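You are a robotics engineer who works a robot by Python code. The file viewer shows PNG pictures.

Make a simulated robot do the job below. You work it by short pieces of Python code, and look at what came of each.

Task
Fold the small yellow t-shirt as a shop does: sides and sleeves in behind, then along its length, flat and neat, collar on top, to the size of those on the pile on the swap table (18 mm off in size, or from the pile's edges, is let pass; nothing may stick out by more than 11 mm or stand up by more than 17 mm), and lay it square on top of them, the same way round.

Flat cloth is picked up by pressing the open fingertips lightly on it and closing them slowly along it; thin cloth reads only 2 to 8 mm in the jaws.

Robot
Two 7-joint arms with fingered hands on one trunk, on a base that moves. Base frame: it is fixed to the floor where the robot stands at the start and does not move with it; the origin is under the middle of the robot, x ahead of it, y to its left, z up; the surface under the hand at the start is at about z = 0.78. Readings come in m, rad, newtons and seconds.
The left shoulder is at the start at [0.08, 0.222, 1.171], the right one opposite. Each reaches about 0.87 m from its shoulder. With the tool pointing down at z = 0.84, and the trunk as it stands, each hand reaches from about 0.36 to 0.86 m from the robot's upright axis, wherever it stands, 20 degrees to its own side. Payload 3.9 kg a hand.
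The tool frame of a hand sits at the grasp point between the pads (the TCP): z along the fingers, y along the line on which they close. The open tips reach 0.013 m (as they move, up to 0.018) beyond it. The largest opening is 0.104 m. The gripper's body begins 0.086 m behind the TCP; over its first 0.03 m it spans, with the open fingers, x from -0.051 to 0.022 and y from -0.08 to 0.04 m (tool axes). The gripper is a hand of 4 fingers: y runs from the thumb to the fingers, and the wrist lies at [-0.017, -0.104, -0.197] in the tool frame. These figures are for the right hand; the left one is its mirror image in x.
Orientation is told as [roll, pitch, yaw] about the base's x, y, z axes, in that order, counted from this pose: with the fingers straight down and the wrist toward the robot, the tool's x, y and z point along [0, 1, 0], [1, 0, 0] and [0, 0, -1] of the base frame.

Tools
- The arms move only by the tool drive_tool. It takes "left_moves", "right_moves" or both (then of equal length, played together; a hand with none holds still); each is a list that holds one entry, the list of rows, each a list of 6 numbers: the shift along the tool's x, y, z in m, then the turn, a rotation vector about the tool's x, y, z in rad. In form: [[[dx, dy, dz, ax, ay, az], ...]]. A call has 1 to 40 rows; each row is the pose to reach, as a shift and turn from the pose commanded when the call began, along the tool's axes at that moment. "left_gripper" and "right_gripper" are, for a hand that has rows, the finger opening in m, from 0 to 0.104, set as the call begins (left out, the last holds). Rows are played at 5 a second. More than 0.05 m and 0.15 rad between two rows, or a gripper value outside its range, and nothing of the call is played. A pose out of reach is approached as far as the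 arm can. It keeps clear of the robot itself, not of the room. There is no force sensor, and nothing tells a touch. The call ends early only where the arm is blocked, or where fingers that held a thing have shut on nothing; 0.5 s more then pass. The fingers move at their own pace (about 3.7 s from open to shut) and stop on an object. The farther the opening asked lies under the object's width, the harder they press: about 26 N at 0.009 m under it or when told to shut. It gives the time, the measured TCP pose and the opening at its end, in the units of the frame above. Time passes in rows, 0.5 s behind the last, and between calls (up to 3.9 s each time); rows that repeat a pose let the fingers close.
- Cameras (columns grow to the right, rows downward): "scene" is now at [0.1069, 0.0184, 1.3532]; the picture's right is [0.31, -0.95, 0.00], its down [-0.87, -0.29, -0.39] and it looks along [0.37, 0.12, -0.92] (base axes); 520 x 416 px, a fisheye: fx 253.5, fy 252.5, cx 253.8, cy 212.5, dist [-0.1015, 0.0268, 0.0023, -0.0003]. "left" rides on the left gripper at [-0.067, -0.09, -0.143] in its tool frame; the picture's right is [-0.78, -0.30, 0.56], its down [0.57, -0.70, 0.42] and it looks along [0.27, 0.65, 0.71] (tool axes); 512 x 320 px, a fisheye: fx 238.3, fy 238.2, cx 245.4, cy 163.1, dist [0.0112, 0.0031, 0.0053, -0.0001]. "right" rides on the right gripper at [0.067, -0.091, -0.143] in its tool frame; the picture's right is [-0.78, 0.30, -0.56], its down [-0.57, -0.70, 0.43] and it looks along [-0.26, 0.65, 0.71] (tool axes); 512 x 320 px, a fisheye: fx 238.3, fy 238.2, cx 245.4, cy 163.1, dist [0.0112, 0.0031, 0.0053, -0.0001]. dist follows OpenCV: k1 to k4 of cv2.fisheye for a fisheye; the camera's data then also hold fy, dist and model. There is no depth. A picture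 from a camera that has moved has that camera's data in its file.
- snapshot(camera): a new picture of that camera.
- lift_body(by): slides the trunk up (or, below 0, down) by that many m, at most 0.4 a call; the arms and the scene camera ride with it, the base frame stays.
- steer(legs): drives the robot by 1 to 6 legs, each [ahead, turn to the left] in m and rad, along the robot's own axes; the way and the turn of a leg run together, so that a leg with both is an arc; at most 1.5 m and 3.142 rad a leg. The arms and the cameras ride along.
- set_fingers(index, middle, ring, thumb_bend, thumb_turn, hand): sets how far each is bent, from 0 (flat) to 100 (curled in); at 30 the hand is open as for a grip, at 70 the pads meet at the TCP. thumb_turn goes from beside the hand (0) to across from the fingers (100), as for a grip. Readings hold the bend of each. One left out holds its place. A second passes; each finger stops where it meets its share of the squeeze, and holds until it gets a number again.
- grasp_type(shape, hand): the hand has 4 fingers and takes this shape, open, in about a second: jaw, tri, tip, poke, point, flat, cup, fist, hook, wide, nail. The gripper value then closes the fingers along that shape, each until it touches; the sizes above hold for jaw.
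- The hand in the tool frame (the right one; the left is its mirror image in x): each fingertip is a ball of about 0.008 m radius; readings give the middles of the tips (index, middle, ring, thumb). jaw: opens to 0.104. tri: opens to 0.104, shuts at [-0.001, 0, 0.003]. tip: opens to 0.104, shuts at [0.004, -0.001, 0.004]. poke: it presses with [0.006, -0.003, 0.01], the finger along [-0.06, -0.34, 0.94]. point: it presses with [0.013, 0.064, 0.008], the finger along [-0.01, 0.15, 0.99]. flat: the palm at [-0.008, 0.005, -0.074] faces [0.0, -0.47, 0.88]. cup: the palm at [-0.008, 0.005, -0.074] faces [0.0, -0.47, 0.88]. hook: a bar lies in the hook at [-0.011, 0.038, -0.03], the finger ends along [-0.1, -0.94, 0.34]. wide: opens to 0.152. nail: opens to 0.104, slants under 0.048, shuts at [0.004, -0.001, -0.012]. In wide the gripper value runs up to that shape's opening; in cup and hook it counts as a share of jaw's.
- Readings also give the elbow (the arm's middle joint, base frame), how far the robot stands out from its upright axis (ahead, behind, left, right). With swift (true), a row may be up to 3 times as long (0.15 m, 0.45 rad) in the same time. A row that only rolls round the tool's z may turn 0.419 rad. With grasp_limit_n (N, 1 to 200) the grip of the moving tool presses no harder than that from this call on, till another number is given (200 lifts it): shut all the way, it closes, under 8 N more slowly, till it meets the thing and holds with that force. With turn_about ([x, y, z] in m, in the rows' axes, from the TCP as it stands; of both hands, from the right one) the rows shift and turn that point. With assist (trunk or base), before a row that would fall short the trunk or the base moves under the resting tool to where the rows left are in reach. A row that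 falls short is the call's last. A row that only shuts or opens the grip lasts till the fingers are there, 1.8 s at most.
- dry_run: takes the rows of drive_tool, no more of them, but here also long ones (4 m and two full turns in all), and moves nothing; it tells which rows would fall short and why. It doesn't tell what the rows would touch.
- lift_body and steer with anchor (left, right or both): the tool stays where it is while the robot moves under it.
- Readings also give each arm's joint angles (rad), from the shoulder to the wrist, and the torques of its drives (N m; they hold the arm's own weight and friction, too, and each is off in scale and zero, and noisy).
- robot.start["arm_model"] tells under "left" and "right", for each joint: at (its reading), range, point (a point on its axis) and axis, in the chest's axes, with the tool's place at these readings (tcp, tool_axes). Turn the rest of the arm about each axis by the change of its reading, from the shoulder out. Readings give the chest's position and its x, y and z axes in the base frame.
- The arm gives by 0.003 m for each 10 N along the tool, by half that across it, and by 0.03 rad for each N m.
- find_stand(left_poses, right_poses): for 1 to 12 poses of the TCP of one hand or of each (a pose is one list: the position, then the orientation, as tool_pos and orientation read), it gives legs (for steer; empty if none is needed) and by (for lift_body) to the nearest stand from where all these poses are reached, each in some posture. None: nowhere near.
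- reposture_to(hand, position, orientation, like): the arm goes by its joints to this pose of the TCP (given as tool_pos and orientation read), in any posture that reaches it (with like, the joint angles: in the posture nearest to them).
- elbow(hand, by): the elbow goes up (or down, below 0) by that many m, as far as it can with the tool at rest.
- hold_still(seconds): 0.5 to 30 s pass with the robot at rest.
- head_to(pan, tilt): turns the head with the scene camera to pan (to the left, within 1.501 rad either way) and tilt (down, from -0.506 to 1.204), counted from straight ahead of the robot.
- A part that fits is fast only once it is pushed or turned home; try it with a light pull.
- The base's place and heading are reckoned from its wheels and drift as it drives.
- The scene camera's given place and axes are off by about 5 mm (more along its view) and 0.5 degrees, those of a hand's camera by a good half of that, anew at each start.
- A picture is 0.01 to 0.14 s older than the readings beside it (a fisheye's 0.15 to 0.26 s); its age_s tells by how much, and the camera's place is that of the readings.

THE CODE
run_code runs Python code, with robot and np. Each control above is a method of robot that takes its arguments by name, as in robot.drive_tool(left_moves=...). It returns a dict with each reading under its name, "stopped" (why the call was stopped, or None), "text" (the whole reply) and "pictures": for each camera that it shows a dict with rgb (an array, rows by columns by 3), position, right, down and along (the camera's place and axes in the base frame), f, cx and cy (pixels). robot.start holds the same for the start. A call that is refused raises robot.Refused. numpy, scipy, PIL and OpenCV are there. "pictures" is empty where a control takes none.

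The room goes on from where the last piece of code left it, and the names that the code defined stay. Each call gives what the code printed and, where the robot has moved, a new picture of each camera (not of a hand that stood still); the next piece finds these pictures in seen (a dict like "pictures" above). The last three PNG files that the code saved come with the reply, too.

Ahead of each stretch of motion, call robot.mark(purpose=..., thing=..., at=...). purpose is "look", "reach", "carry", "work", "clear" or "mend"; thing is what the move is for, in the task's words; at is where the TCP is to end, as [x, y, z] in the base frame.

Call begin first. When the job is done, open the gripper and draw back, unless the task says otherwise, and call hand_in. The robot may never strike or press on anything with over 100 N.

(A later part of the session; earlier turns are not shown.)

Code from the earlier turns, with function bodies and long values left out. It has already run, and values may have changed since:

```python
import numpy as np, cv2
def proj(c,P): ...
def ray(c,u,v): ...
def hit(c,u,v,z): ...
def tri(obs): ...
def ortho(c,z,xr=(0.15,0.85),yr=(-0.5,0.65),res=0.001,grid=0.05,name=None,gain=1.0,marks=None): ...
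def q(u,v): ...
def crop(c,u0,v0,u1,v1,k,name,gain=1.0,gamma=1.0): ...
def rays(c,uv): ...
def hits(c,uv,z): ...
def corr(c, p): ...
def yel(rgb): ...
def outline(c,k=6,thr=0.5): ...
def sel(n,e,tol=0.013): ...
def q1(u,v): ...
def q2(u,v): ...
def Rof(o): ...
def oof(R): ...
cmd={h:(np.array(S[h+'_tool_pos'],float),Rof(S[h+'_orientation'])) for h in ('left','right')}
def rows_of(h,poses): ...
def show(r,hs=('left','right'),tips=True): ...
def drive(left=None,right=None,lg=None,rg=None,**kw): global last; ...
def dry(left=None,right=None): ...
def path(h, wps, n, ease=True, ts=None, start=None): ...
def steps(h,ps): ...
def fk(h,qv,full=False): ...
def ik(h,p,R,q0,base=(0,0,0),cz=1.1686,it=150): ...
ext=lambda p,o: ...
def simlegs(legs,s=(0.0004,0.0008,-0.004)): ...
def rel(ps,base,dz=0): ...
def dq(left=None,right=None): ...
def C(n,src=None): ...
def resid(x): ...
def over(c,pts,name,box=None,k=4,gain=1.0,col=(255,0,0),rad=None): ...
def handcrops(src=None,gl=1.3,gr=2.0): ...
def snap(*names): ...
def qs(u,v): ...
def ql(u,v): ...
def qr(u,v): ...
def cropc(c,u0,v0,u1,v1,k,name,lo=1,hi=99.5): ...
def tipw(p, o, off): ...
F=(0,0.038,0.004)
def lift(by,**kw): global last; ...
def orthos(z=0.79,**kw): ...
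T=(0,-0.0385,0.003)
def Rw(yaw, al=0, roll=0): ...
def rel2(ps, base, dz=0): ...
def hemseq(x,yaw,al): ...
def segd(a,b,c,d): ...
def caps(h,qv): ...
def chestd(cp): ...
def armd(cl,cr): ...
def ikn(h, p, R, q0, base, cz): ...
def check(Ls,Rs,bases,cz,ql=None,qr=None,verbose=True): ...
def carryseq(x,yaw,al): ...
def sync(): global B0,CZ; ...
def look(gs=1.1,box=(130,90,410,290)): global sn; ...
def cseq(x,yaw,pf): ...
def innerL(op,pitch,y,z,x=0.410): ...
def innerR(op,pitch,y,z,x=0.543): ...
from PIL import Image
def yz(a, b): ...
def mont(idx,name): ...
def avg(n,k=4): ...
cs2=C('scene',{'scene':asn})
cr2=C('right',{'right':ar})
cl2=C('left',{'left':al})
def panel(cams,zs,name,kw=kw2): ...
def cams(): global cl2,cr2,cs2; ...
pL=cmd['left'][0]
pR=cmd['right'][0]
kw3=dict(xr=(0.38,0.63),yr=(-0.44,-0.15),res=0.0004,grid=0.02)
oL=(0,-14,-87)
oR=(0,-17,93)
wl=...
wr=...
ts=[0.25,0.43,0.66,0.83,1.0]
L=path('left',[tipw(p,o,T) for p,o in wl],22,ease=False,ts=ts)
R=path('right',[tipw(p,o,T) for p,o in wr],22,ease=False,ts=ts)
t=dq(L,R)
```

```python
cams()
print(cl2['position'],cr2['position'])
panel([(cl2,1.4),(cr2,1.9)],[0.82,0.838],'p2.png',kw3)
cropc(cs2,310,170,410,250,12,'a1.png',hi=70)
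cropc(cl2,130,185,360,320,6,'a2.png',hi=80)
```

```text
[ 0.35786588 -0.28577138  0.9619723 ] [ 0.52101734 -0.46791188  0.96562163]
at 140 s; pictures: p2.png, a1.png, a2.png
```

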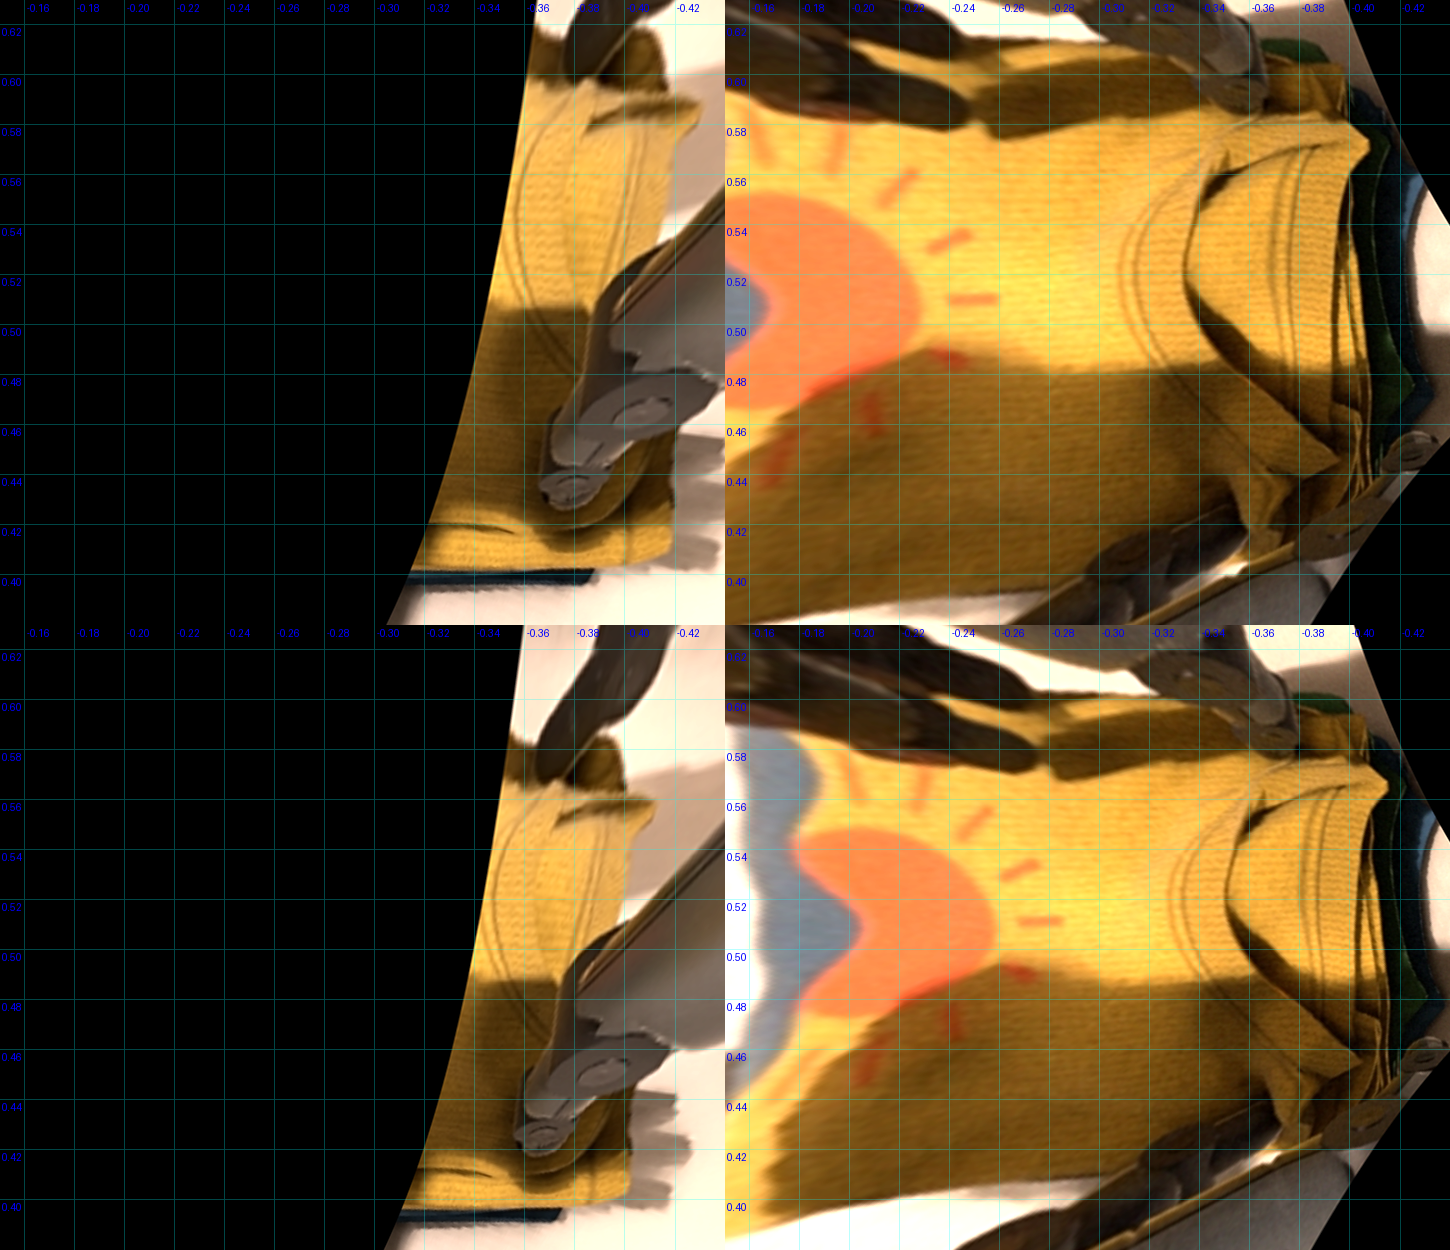

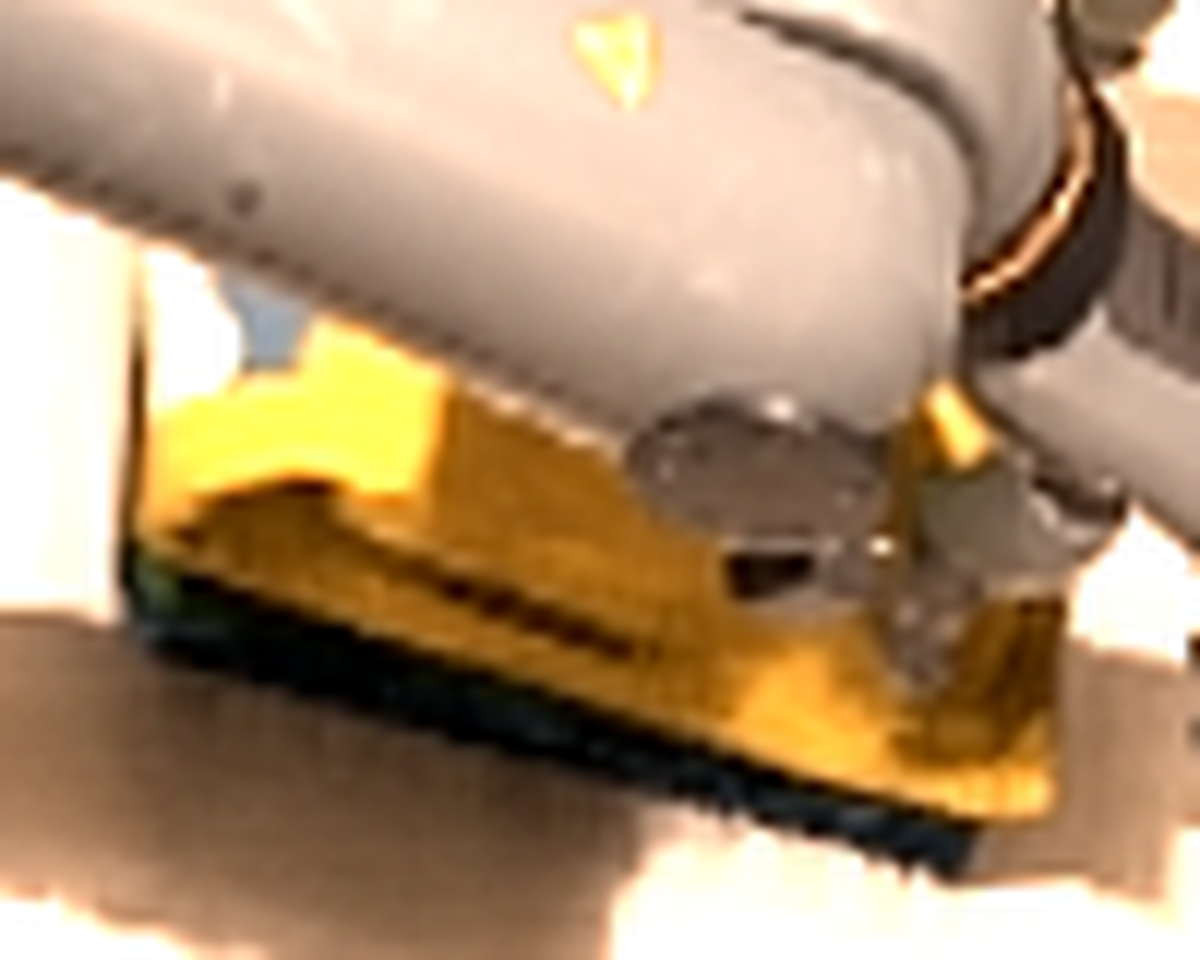

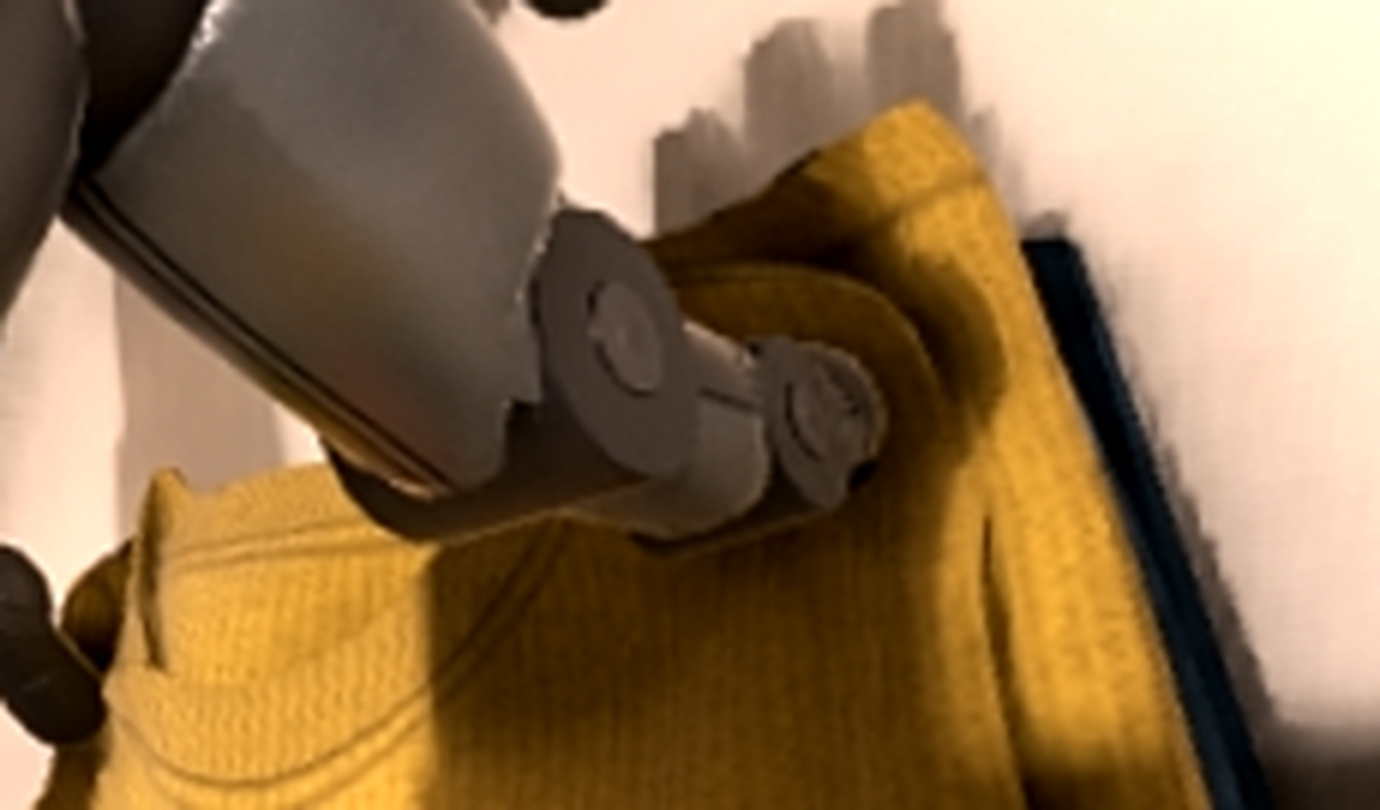

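```python
oL=(0,-14,-87); oR=(0,-17,93)
hL=tipw((0.428,-0.207,0.892),(0,4,-87),F); hR=tipw((0.562,-0.200,0.892),(0,12,93),F)
wl=[tipw((0.437,-0.372,0.8355),oL,T),tipw((0.437,-0.372,0.868),oL,T),((0.434,-0.33,0.915),(0,-6,-87)),hL]
wr=[tipw((0.593,-0.371,0.840),oR,T),tipw((0.593,-0.371,0.870),oR,T),((0.582,-0.30,0.915),(0,-4,93)),hR]
ts=[0.22,0.42,0.68,1.0]
L=path('left',wl,21,ease=False,ts=ts); R=path('right',wr,21,ease=False,ts=ts)
print(hL,hR)
print(steps('left',L),steps('right',R)); t=dq(L,R); print(t)
if 'every row is in reach' in t:
    robot.mark(purpose='work',thing='fold of the yellow t-shirt, pressed flat',at=[float(v) for v in np.round(L[-1][0],3)])
    r=drive(L,R); show(r,tips=True)
    look(box=(280,110,440,260))
```

```text
(array([ 0.42603068, -0.16942316,  0.898641  ]), (0, 4, -87)) (array([ 0.56390178, -0.23628816,  0.90381323]), (0, 12, 93))
(np.float64(0.0292), 0.034) (np.float64(0.0122), 0.055)
every row is in reach
t 144.6 stopped None
left [ 0.4251 -0.17    0.8975] [ -0.1   3.9 -87.1] err mm [-0.9 -0.6 -1.1] rot [-0.002  0.001 -0.001] open 0.06 bend [47.0, 47.0, 47.0, 47.0, 100.0]
   tips [[0.4168, -0.2088, 0.8905], [0.4383, -0.2069, 0.8898], [0.4606, -0.2066, 0.8951], [0.4223, -0.1327, 0.8975]]
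   tq [16.1, 4.21, 7.44, 1.0, -1.03, 0.62, 0.03] q [1.285, 0.922, -1.396, 2.176, 1.4, -0.829, -0.003]
right [ 0.5649 -0.2374  0.9034] [-0.1 12.  92.9] err mm [ 1.  -1.1 -0.4] rot [ 0.001 -0.002 -0.001] open 0.0584 bend [47.0, 47.0, 47.0, 49.0, 100.0]
   tips [[0.5533, -0.2027, 0.8918], [0.5743, -0.2002, 0.8924], [0.5963, -0.1989, 0.8958], [0.5683, -0.2754, 0.9094]]
   tq [17.41, 5.12, 9.33, 0.84, -0.35, 0.3, 0.1] q [1.159, 0.981, -1.119, 1.716, 1.737, -1.21, -0.726]
at 145 s; pictures: scene, right, left, c1.png, c2.png, c3.png
```

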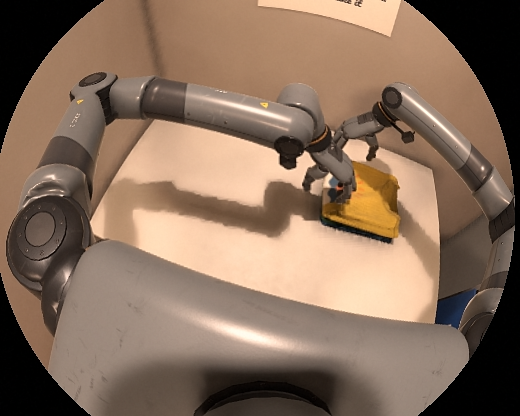

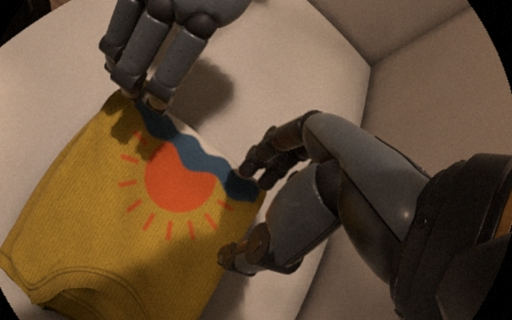

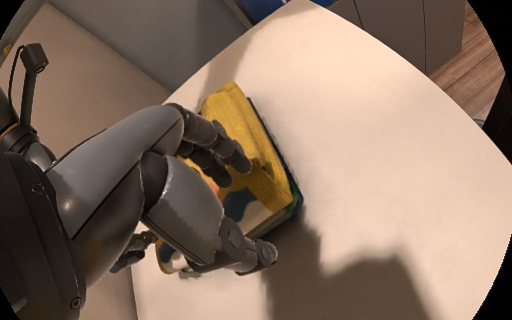

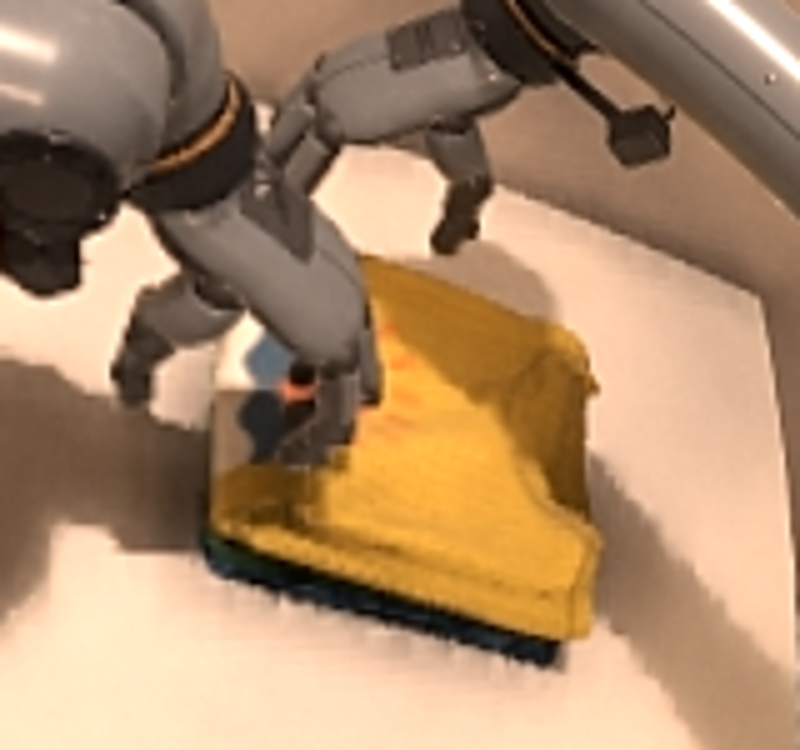

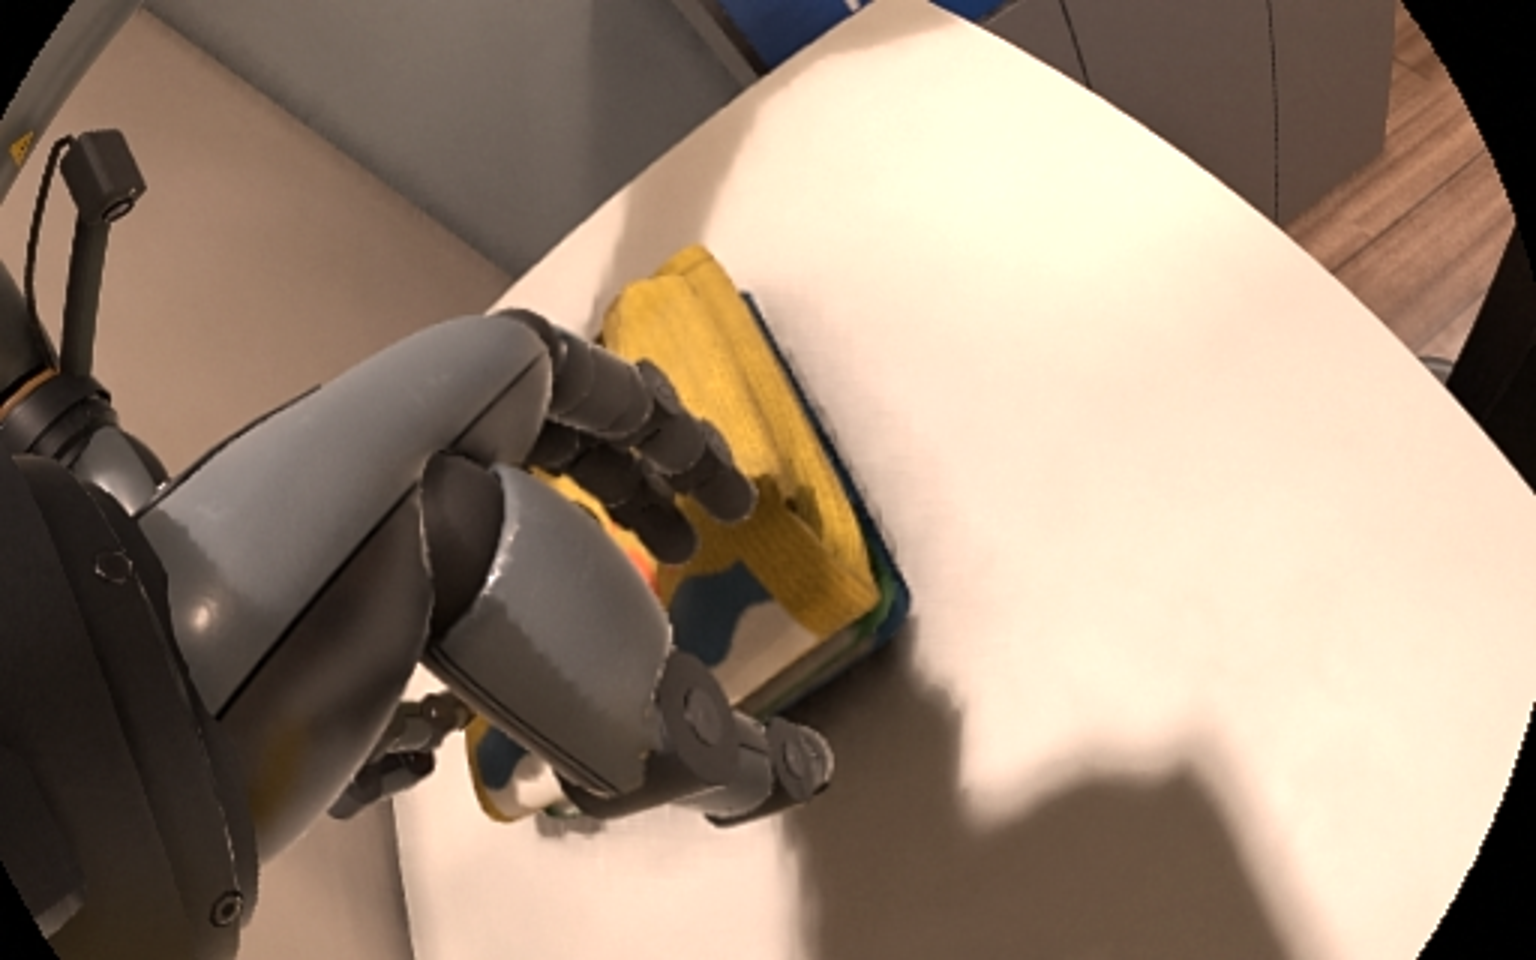

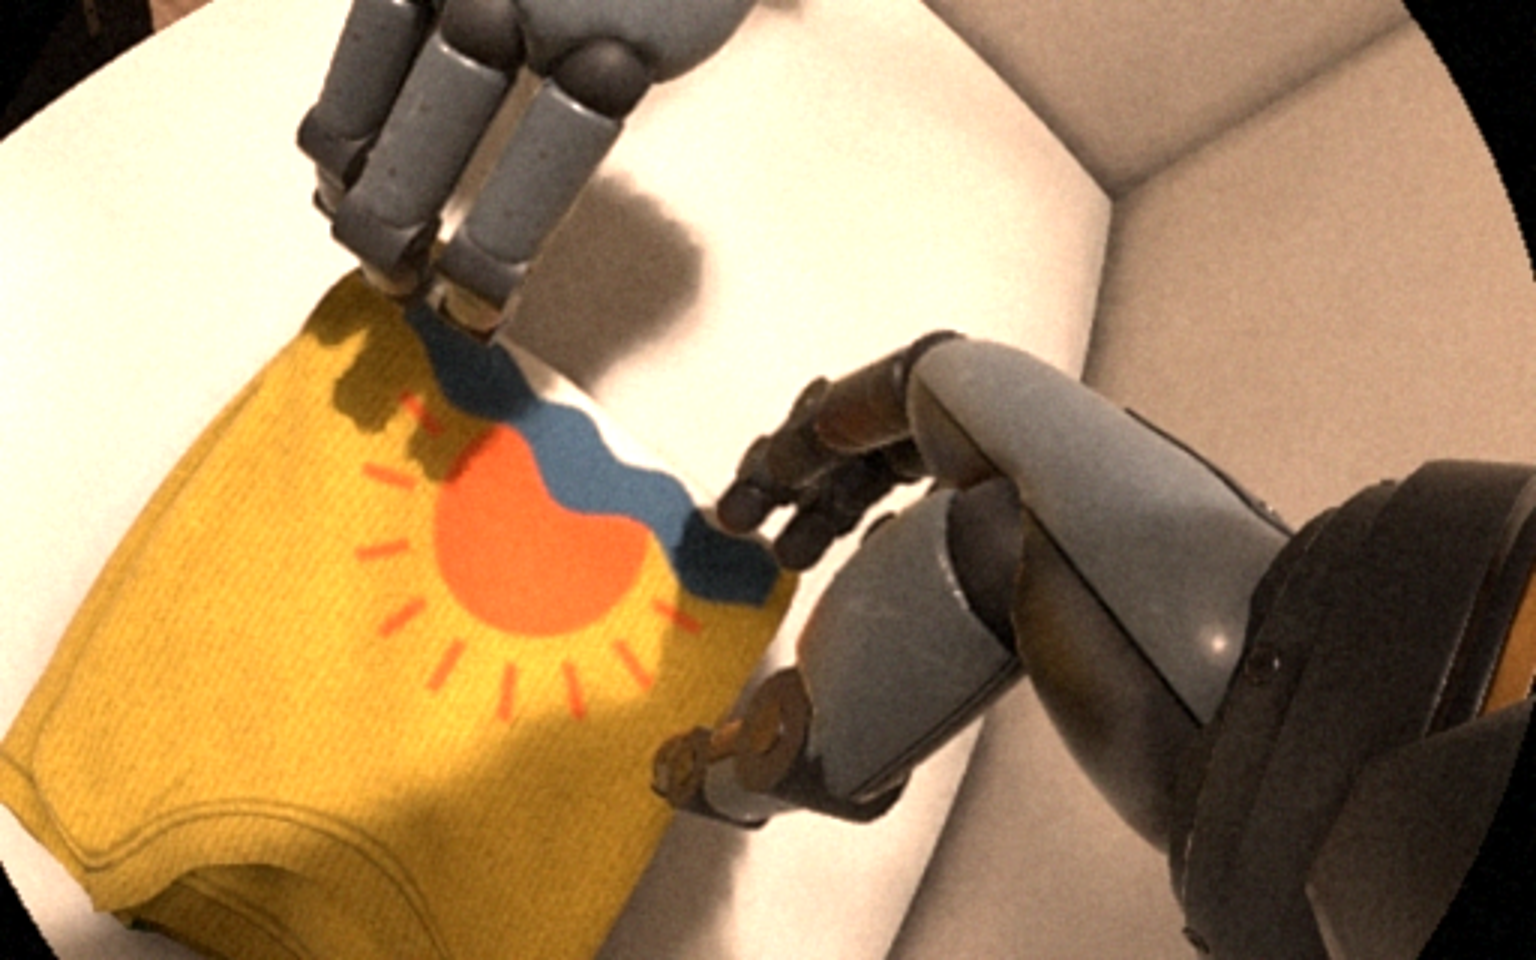

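```python
cams()
print(cl2['position'],cr2['position'],cs2['position'])
kw4=dict(xr=(0.38,0.64),yr=(-0.44,-0.15),res=0.00055,grid=0.02)
panel([(cs2,1.0),(cl2,1.3),(cr2,1.8)],[0.83,0.845,0.86],'p2.png',kw4)
cropc(cs2,310,150,410,250,11,'a1.png',hi=70)
cropc(cl2,140,70,320,290,6,'a2.png',hi=60)
```

```text
[ 0.35543751 -0.09429068  1.04348939] [ 0.49907962 -0.3006996   1.06325816] [ 0.1090722  -0.10803004  1.36028611]
at 145 s; pictures: p2.png, a1.png, a2.png
```

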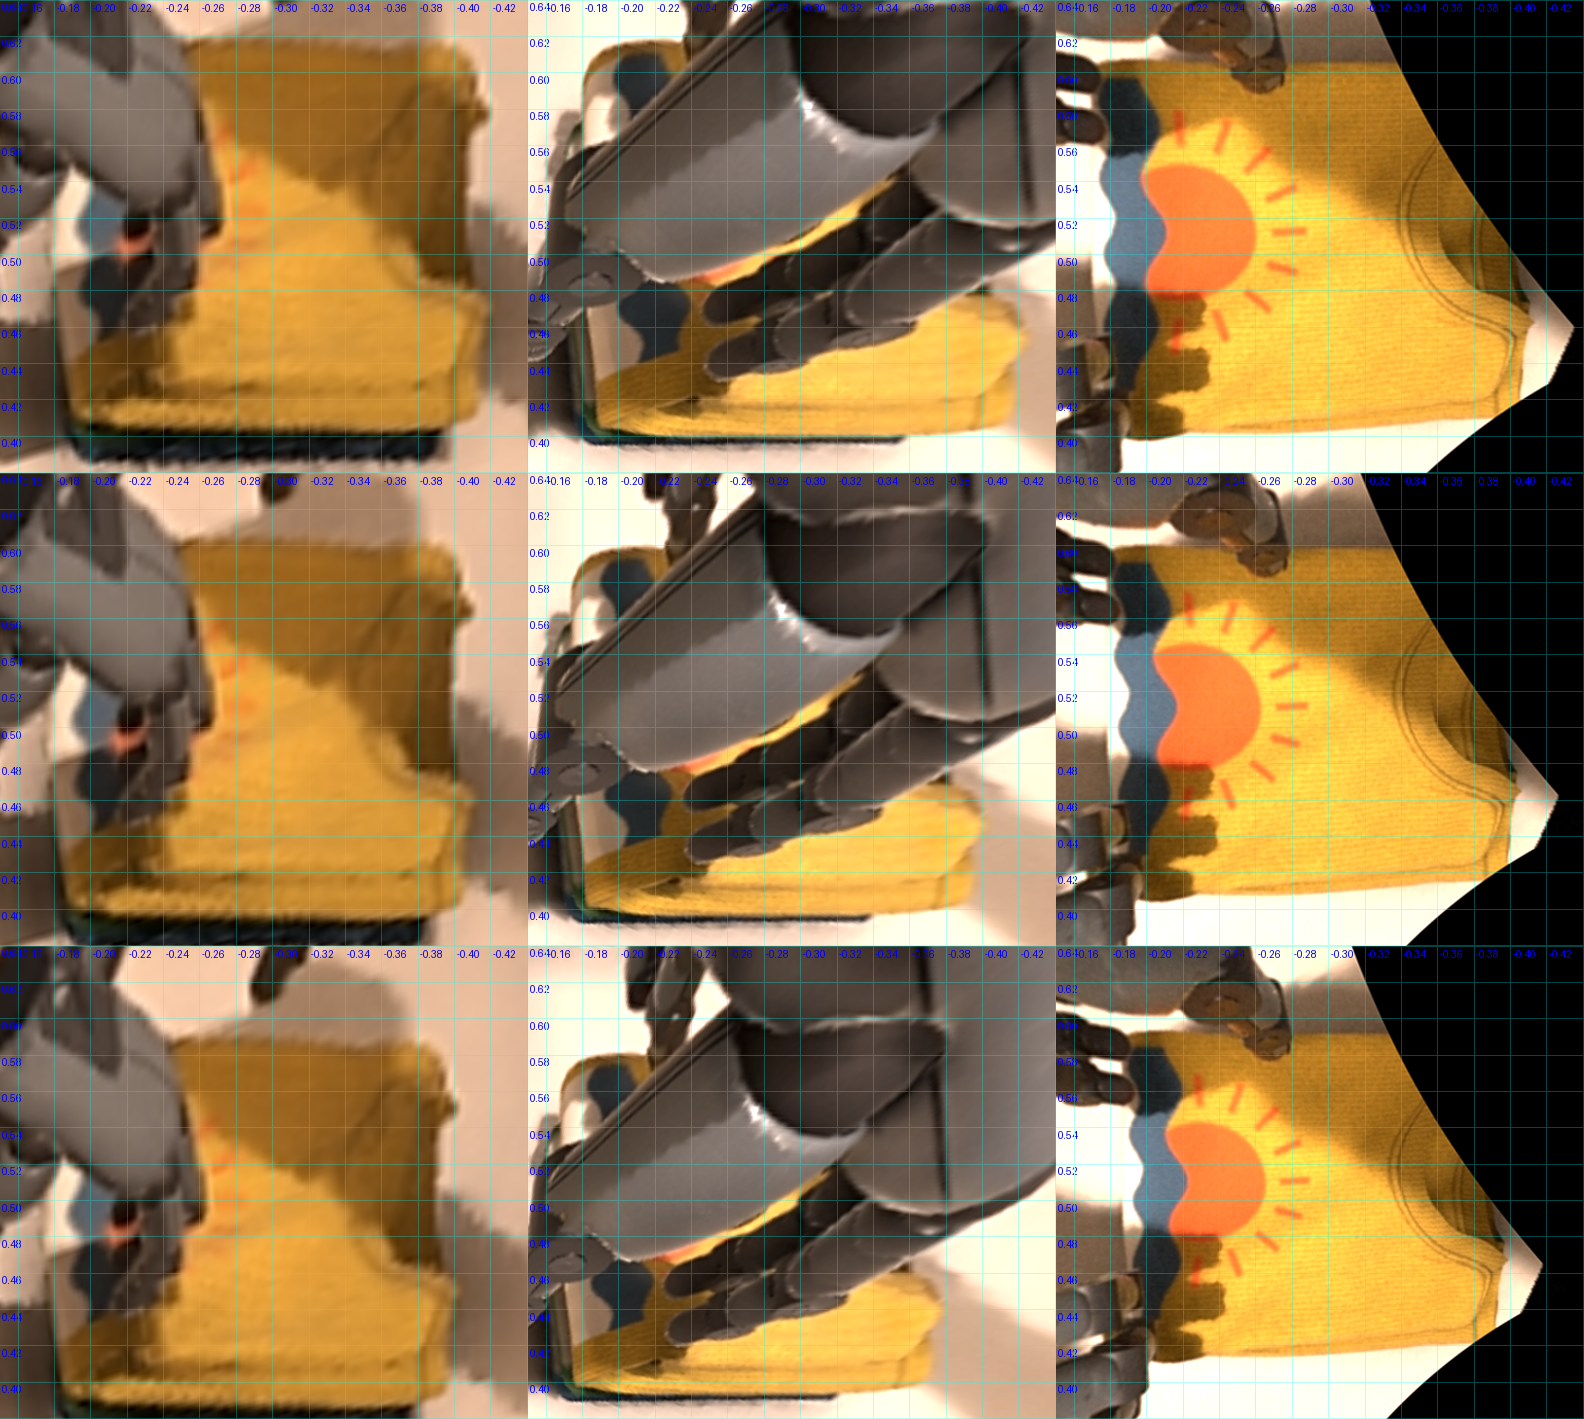

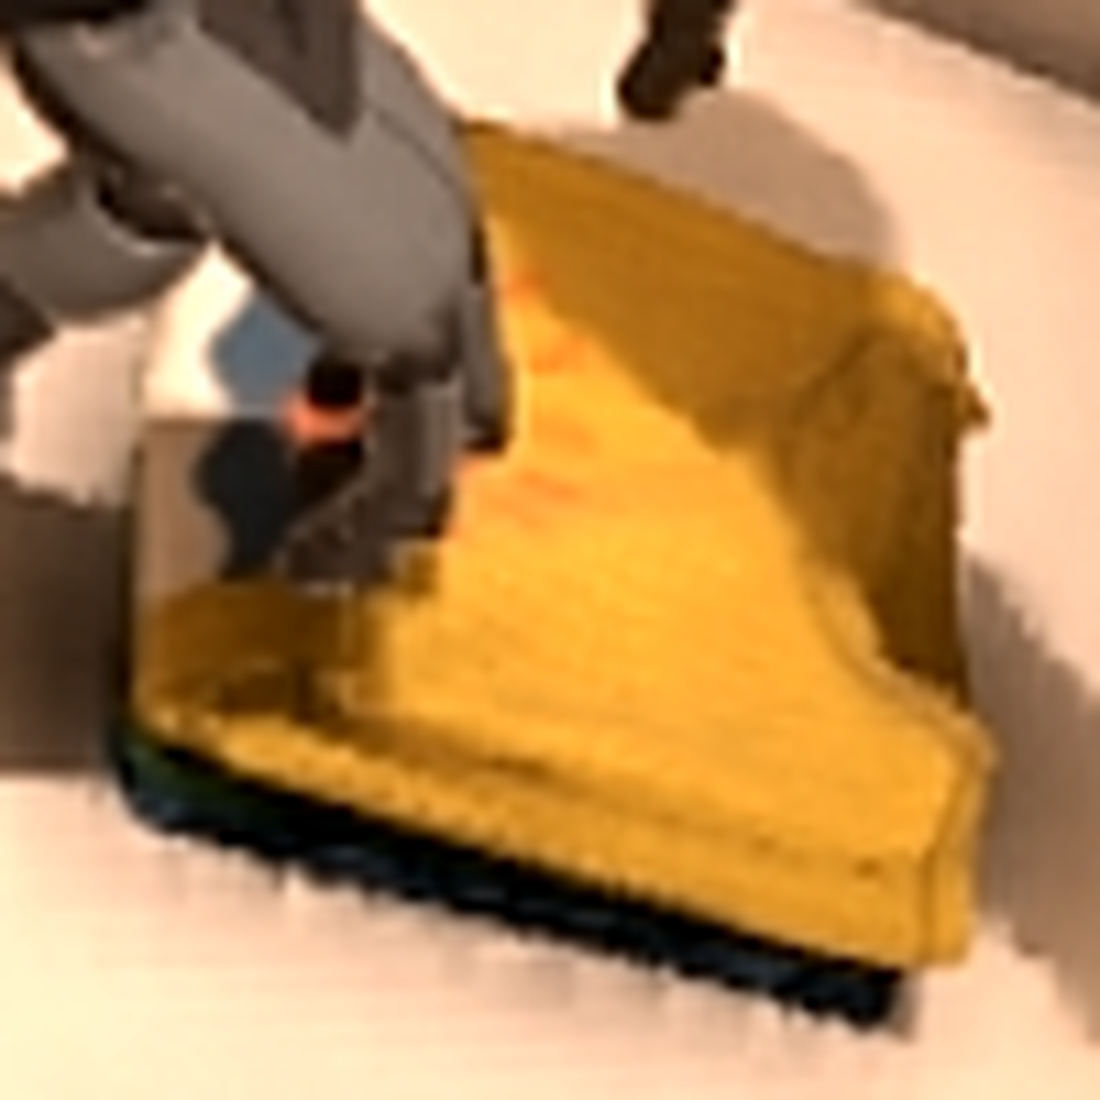

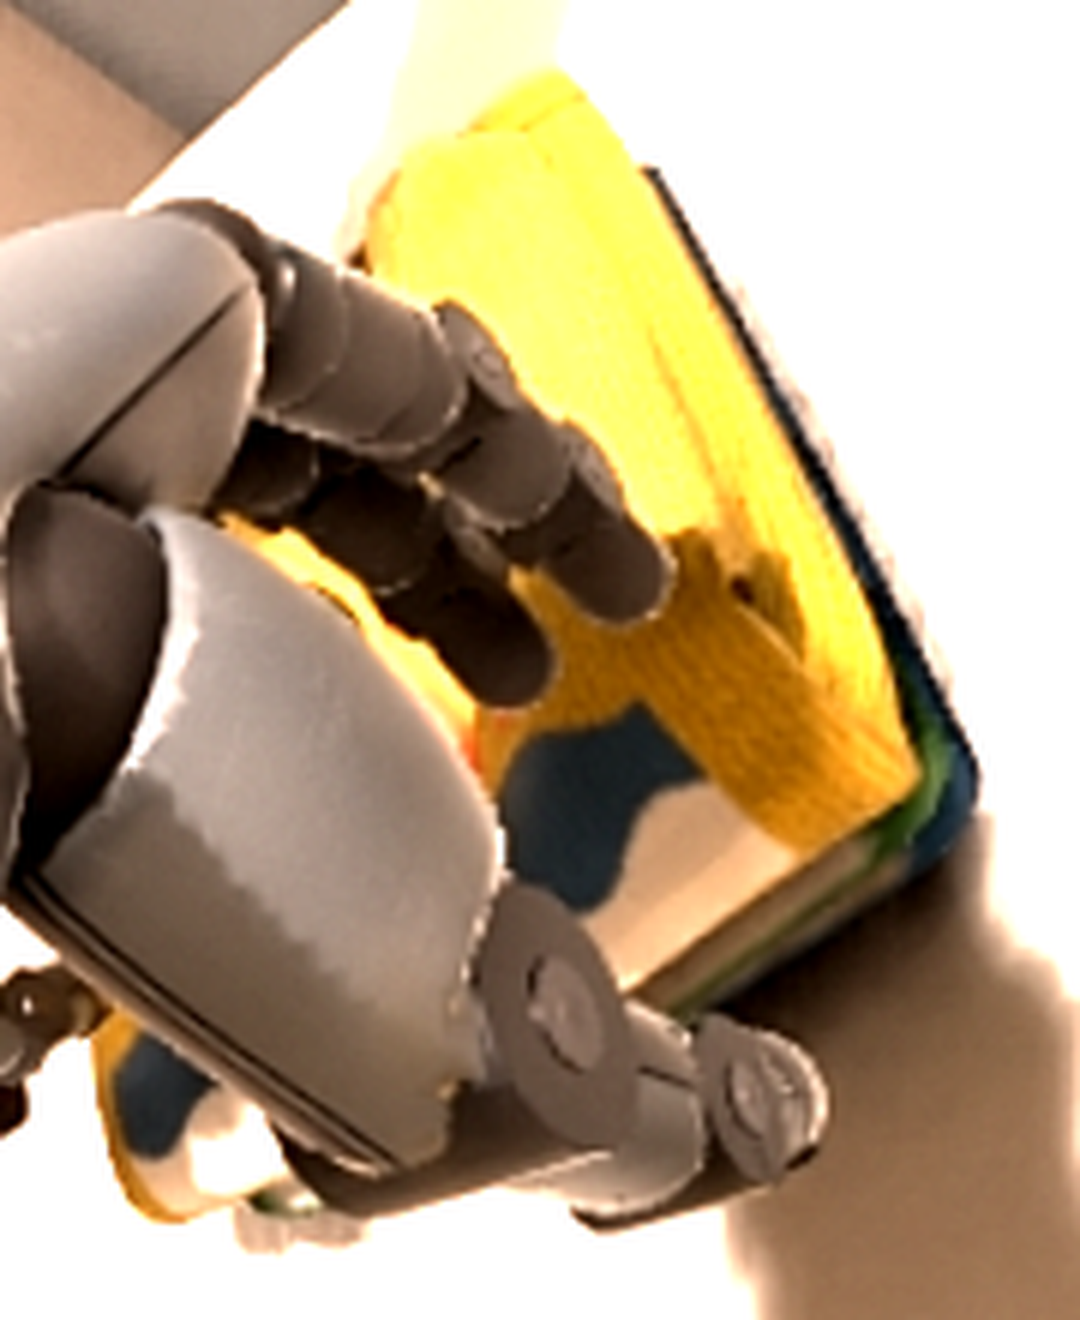

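```python
oL=(0,4,-87); oR=(0,14,93)
wl=[tipw((0.431,-0.205,0.839),oL,F),tipw((0.431,-0.205,0.837),oL,F),tipw((0.431,-0.205,0.837),oL,F),tipw((0.433,-0.203,0.892),oL,F)]
wr=[tipw((0.557,-0.196,0.843),oR,F),tipw((0.557,-0.196,0.841),oR,F),tipw((0.557,-0.196,0.841),oR,F),tipw((0.559,-0.198,0.896),oR,F)]
ts=[0.42,0.52,0.63,1.0]
L=path('left',wl,17,ease=False,ts=ts); R=path('right',wr,17,ease=False,ts=ts)
print(steps('left',L),steps('right',R)); t=dq(L,R); print(t)
prev=(cs2,cl2,cr2)
if 'every row is in reach' in t:
    r=drive(L,R); show(r,tips=True)
    cams()
    panel([(cs2,1.0),(cl2,1.3),(cr2,1.8)],[0.83,0.845,0.86],'p2.png',kw4)
    a=np.concatenate([prev[1]['rgb'][70:290,140:320],cl2['rgb'][70:290,140:320]],1)
    Image.fromarray(np.clip(a*1.25,0,255).astype(np.uint8)).resize((1620,990),Image.BICUBIC).save('a2.png')
```

```text
(np.float64(0.0147), 0.0) (np.float64(0.0147), 0.008)
every row is in reach
t 148.4 stopped None
left [ 0.4298 -0.1652  0.8979] [  0.    3.9 -87.1] err mm [-1.2  0.2 -0.7] rot [-0.002 -0.    -0.002] open 0.0596 bend [47.0, 47.0, 47.0, 47.0, 100.0]
   tips [[0.4218, -0.2022, 0.8913], [0.443, -0.2021, 0.8902], [0.4653, -0.2018, 0.8955], [0.427, -0.1279, 0.8979]]
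   tq [15.88, 4.49, 7.41, 0.81, -1.06, 0.72, -0.05] q [1.29, 0.93, -1.396, 2.168, 1.422, -0.826, -0.026]
right [ 0.5611 -0.2339  0.9085] [-0.1 14.2 92.9] err mm [ 0.2 -0.  -0.6] rot [-0.004 -0.002 -0.001] open 0.0612 bend [47.0, 47.0, 47.0, 46.0, 100.0]
   tips [[0.5485, -0.1993, 0.8959], [0.5705, -0.1971, 0.896], [0.5925, -0.1958, 0.8994], [0.5631, -0.2729, 0.9149]]
   tq [17.23, 6.16, 9.68, 1.1, -0.33, 0.22, 0.11] q [1.185, 0.976, -1.138, 1.733, 1.717, -1.23, -0.686]
at 148 s; pictures: scene, right, left, p2.png, a2.png
```

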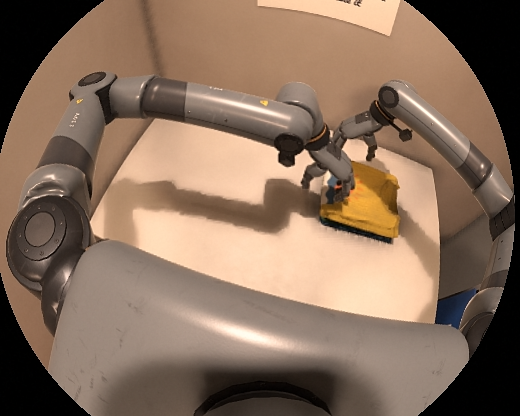

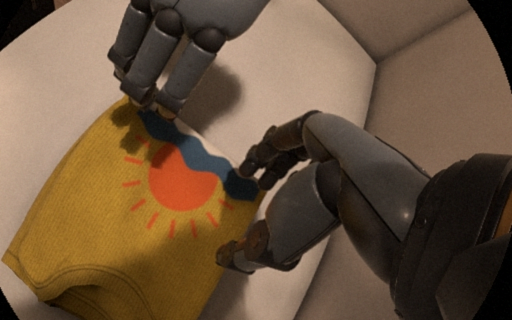

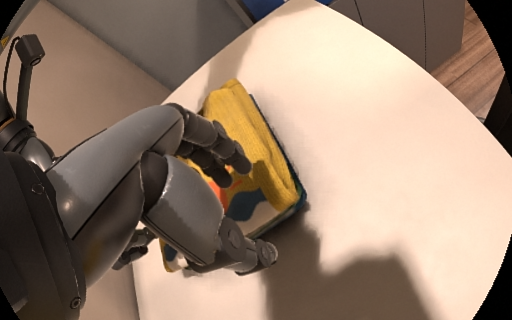

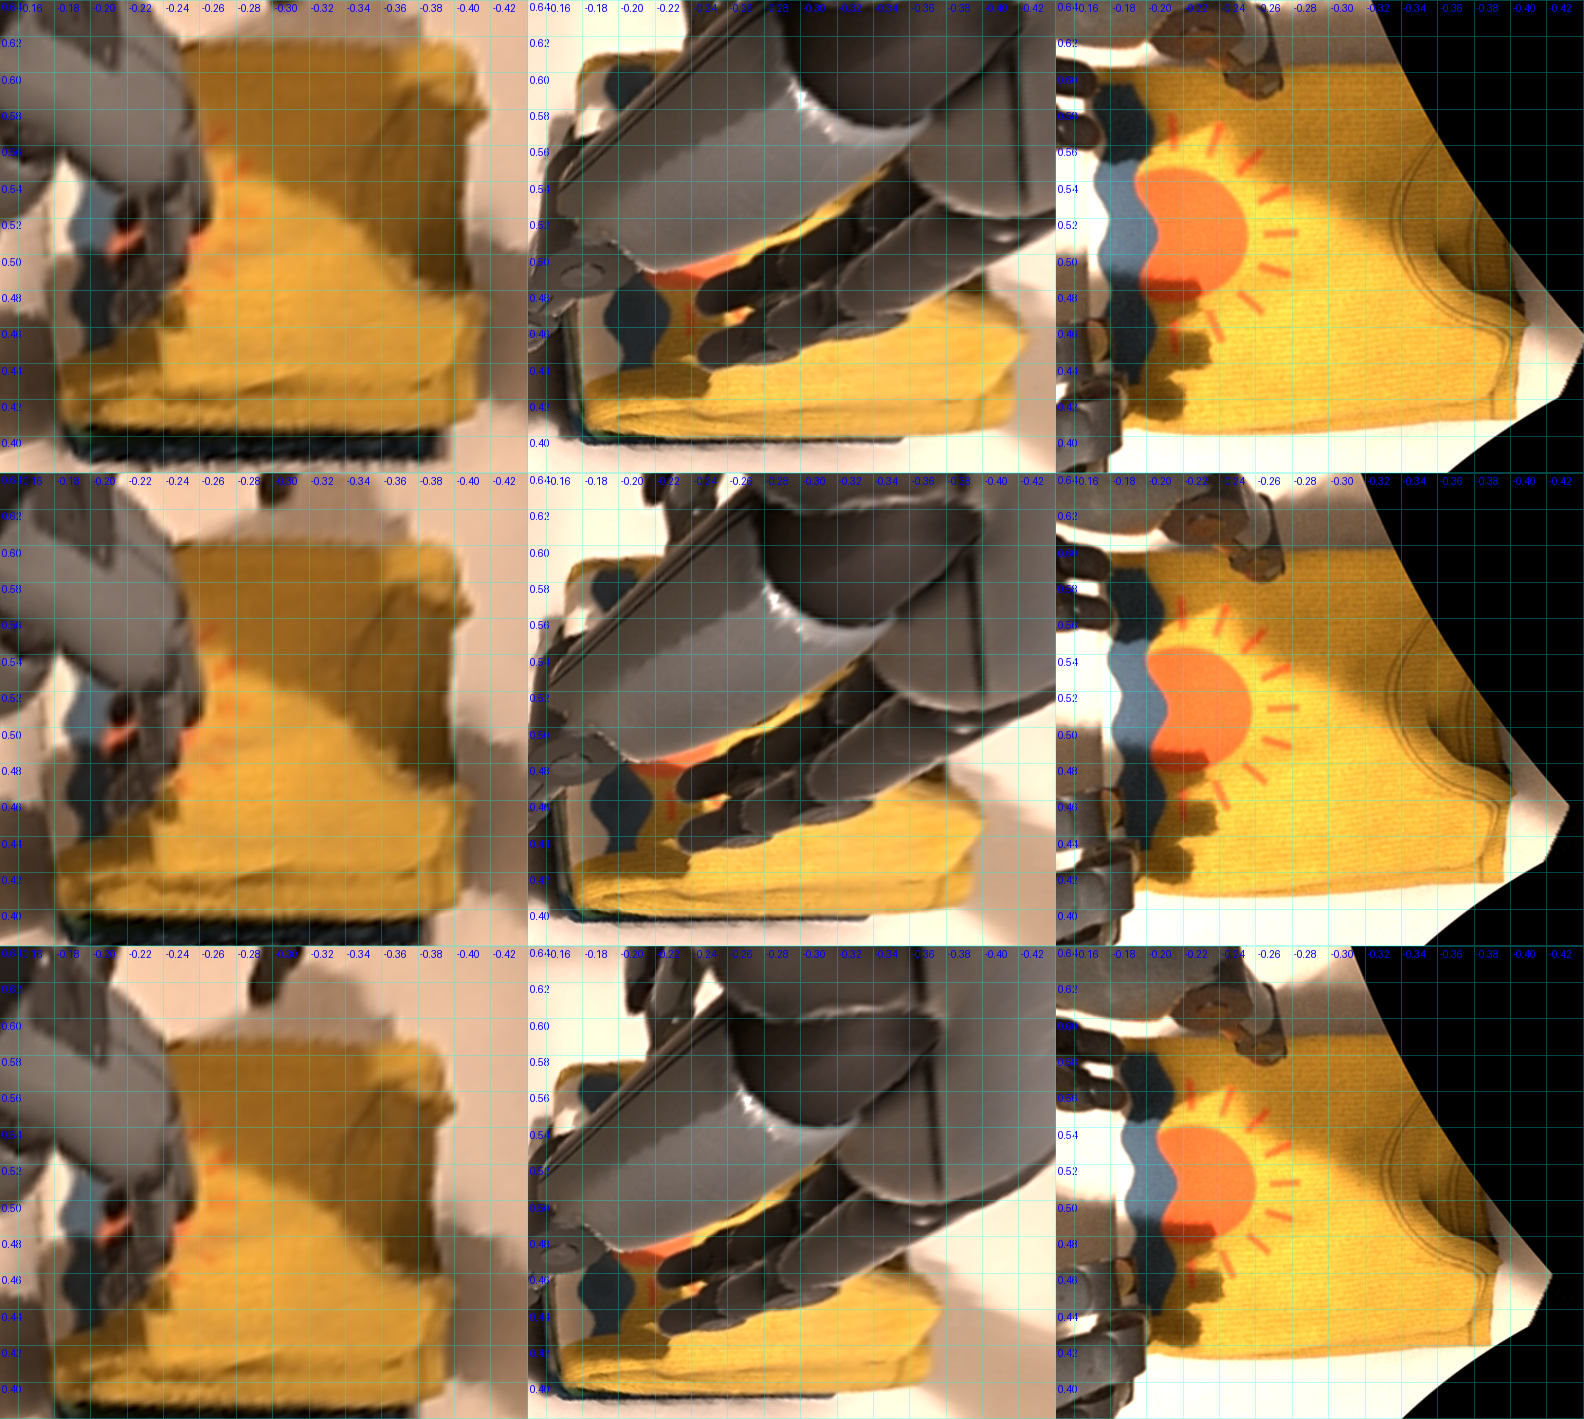

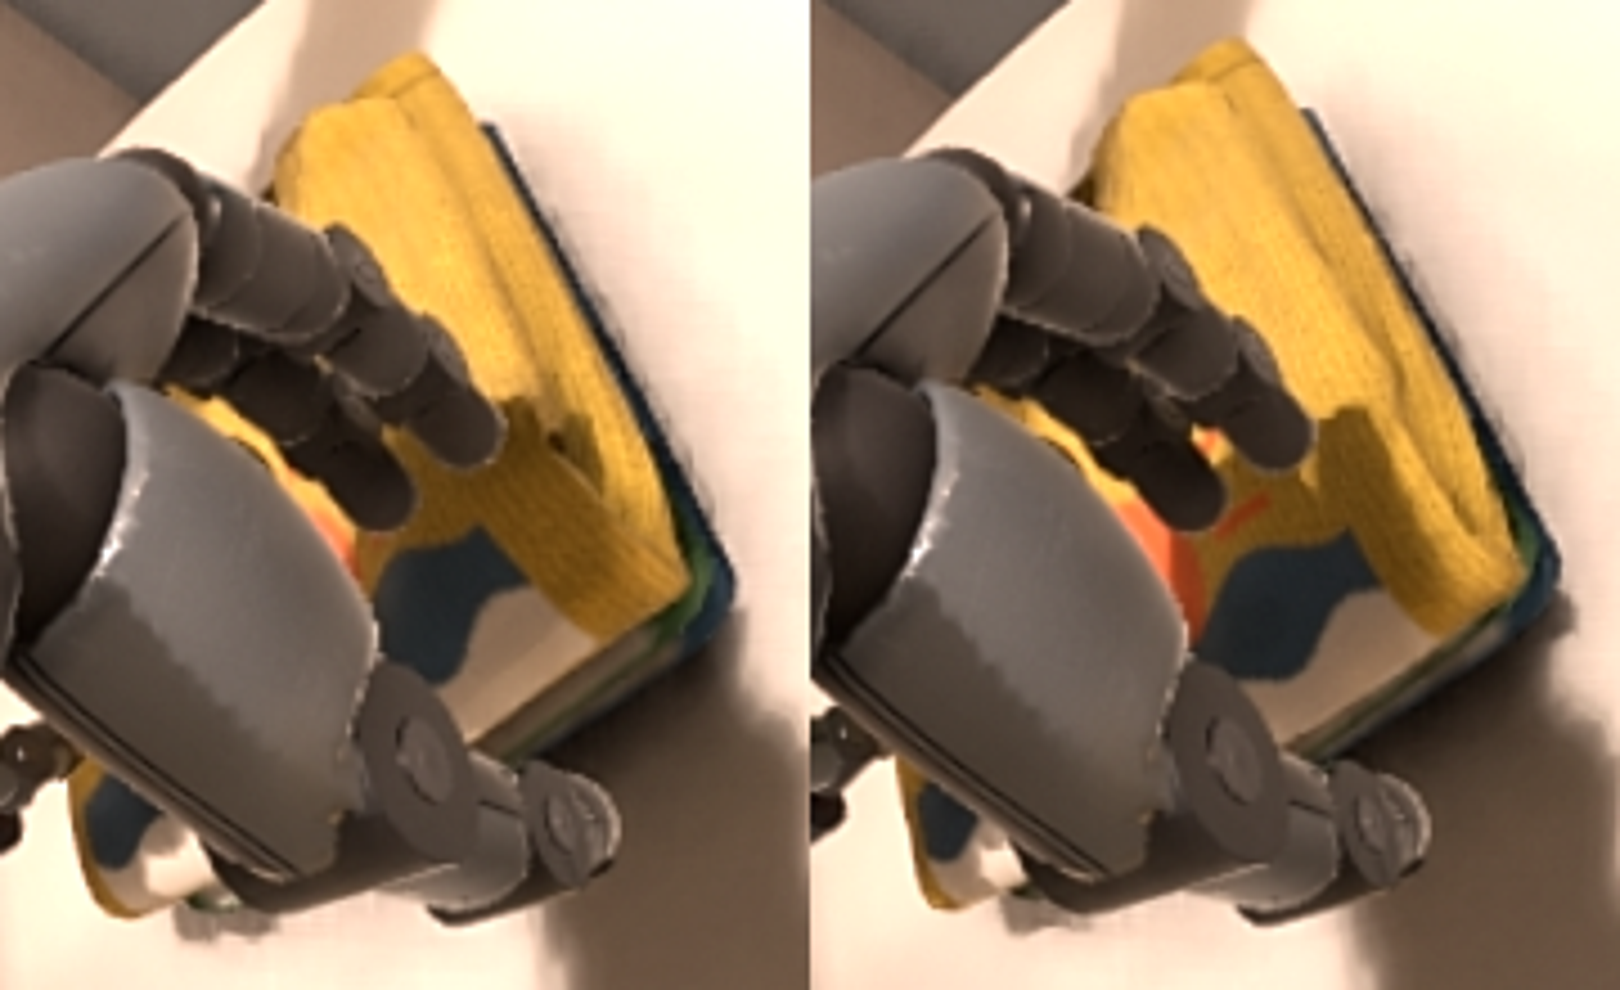

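```python
cropc(cr2,0,200,170,320,8,'a1.png',hi=95)
cropc(cs2,360,165,410,245,14,'a2.png',hi=55)
cropc(cl2,185,70,275,150,12,'a3.png',hi=35)
print(cl2['position'],cr2['position'])
```

```text
[ 0.35993976 -0.0895912   1.04408977] [ 0.49517792 -0.29103976  1.0705011 ]
at 148 s; pictures: a1.png, a2.png, a3.png
```

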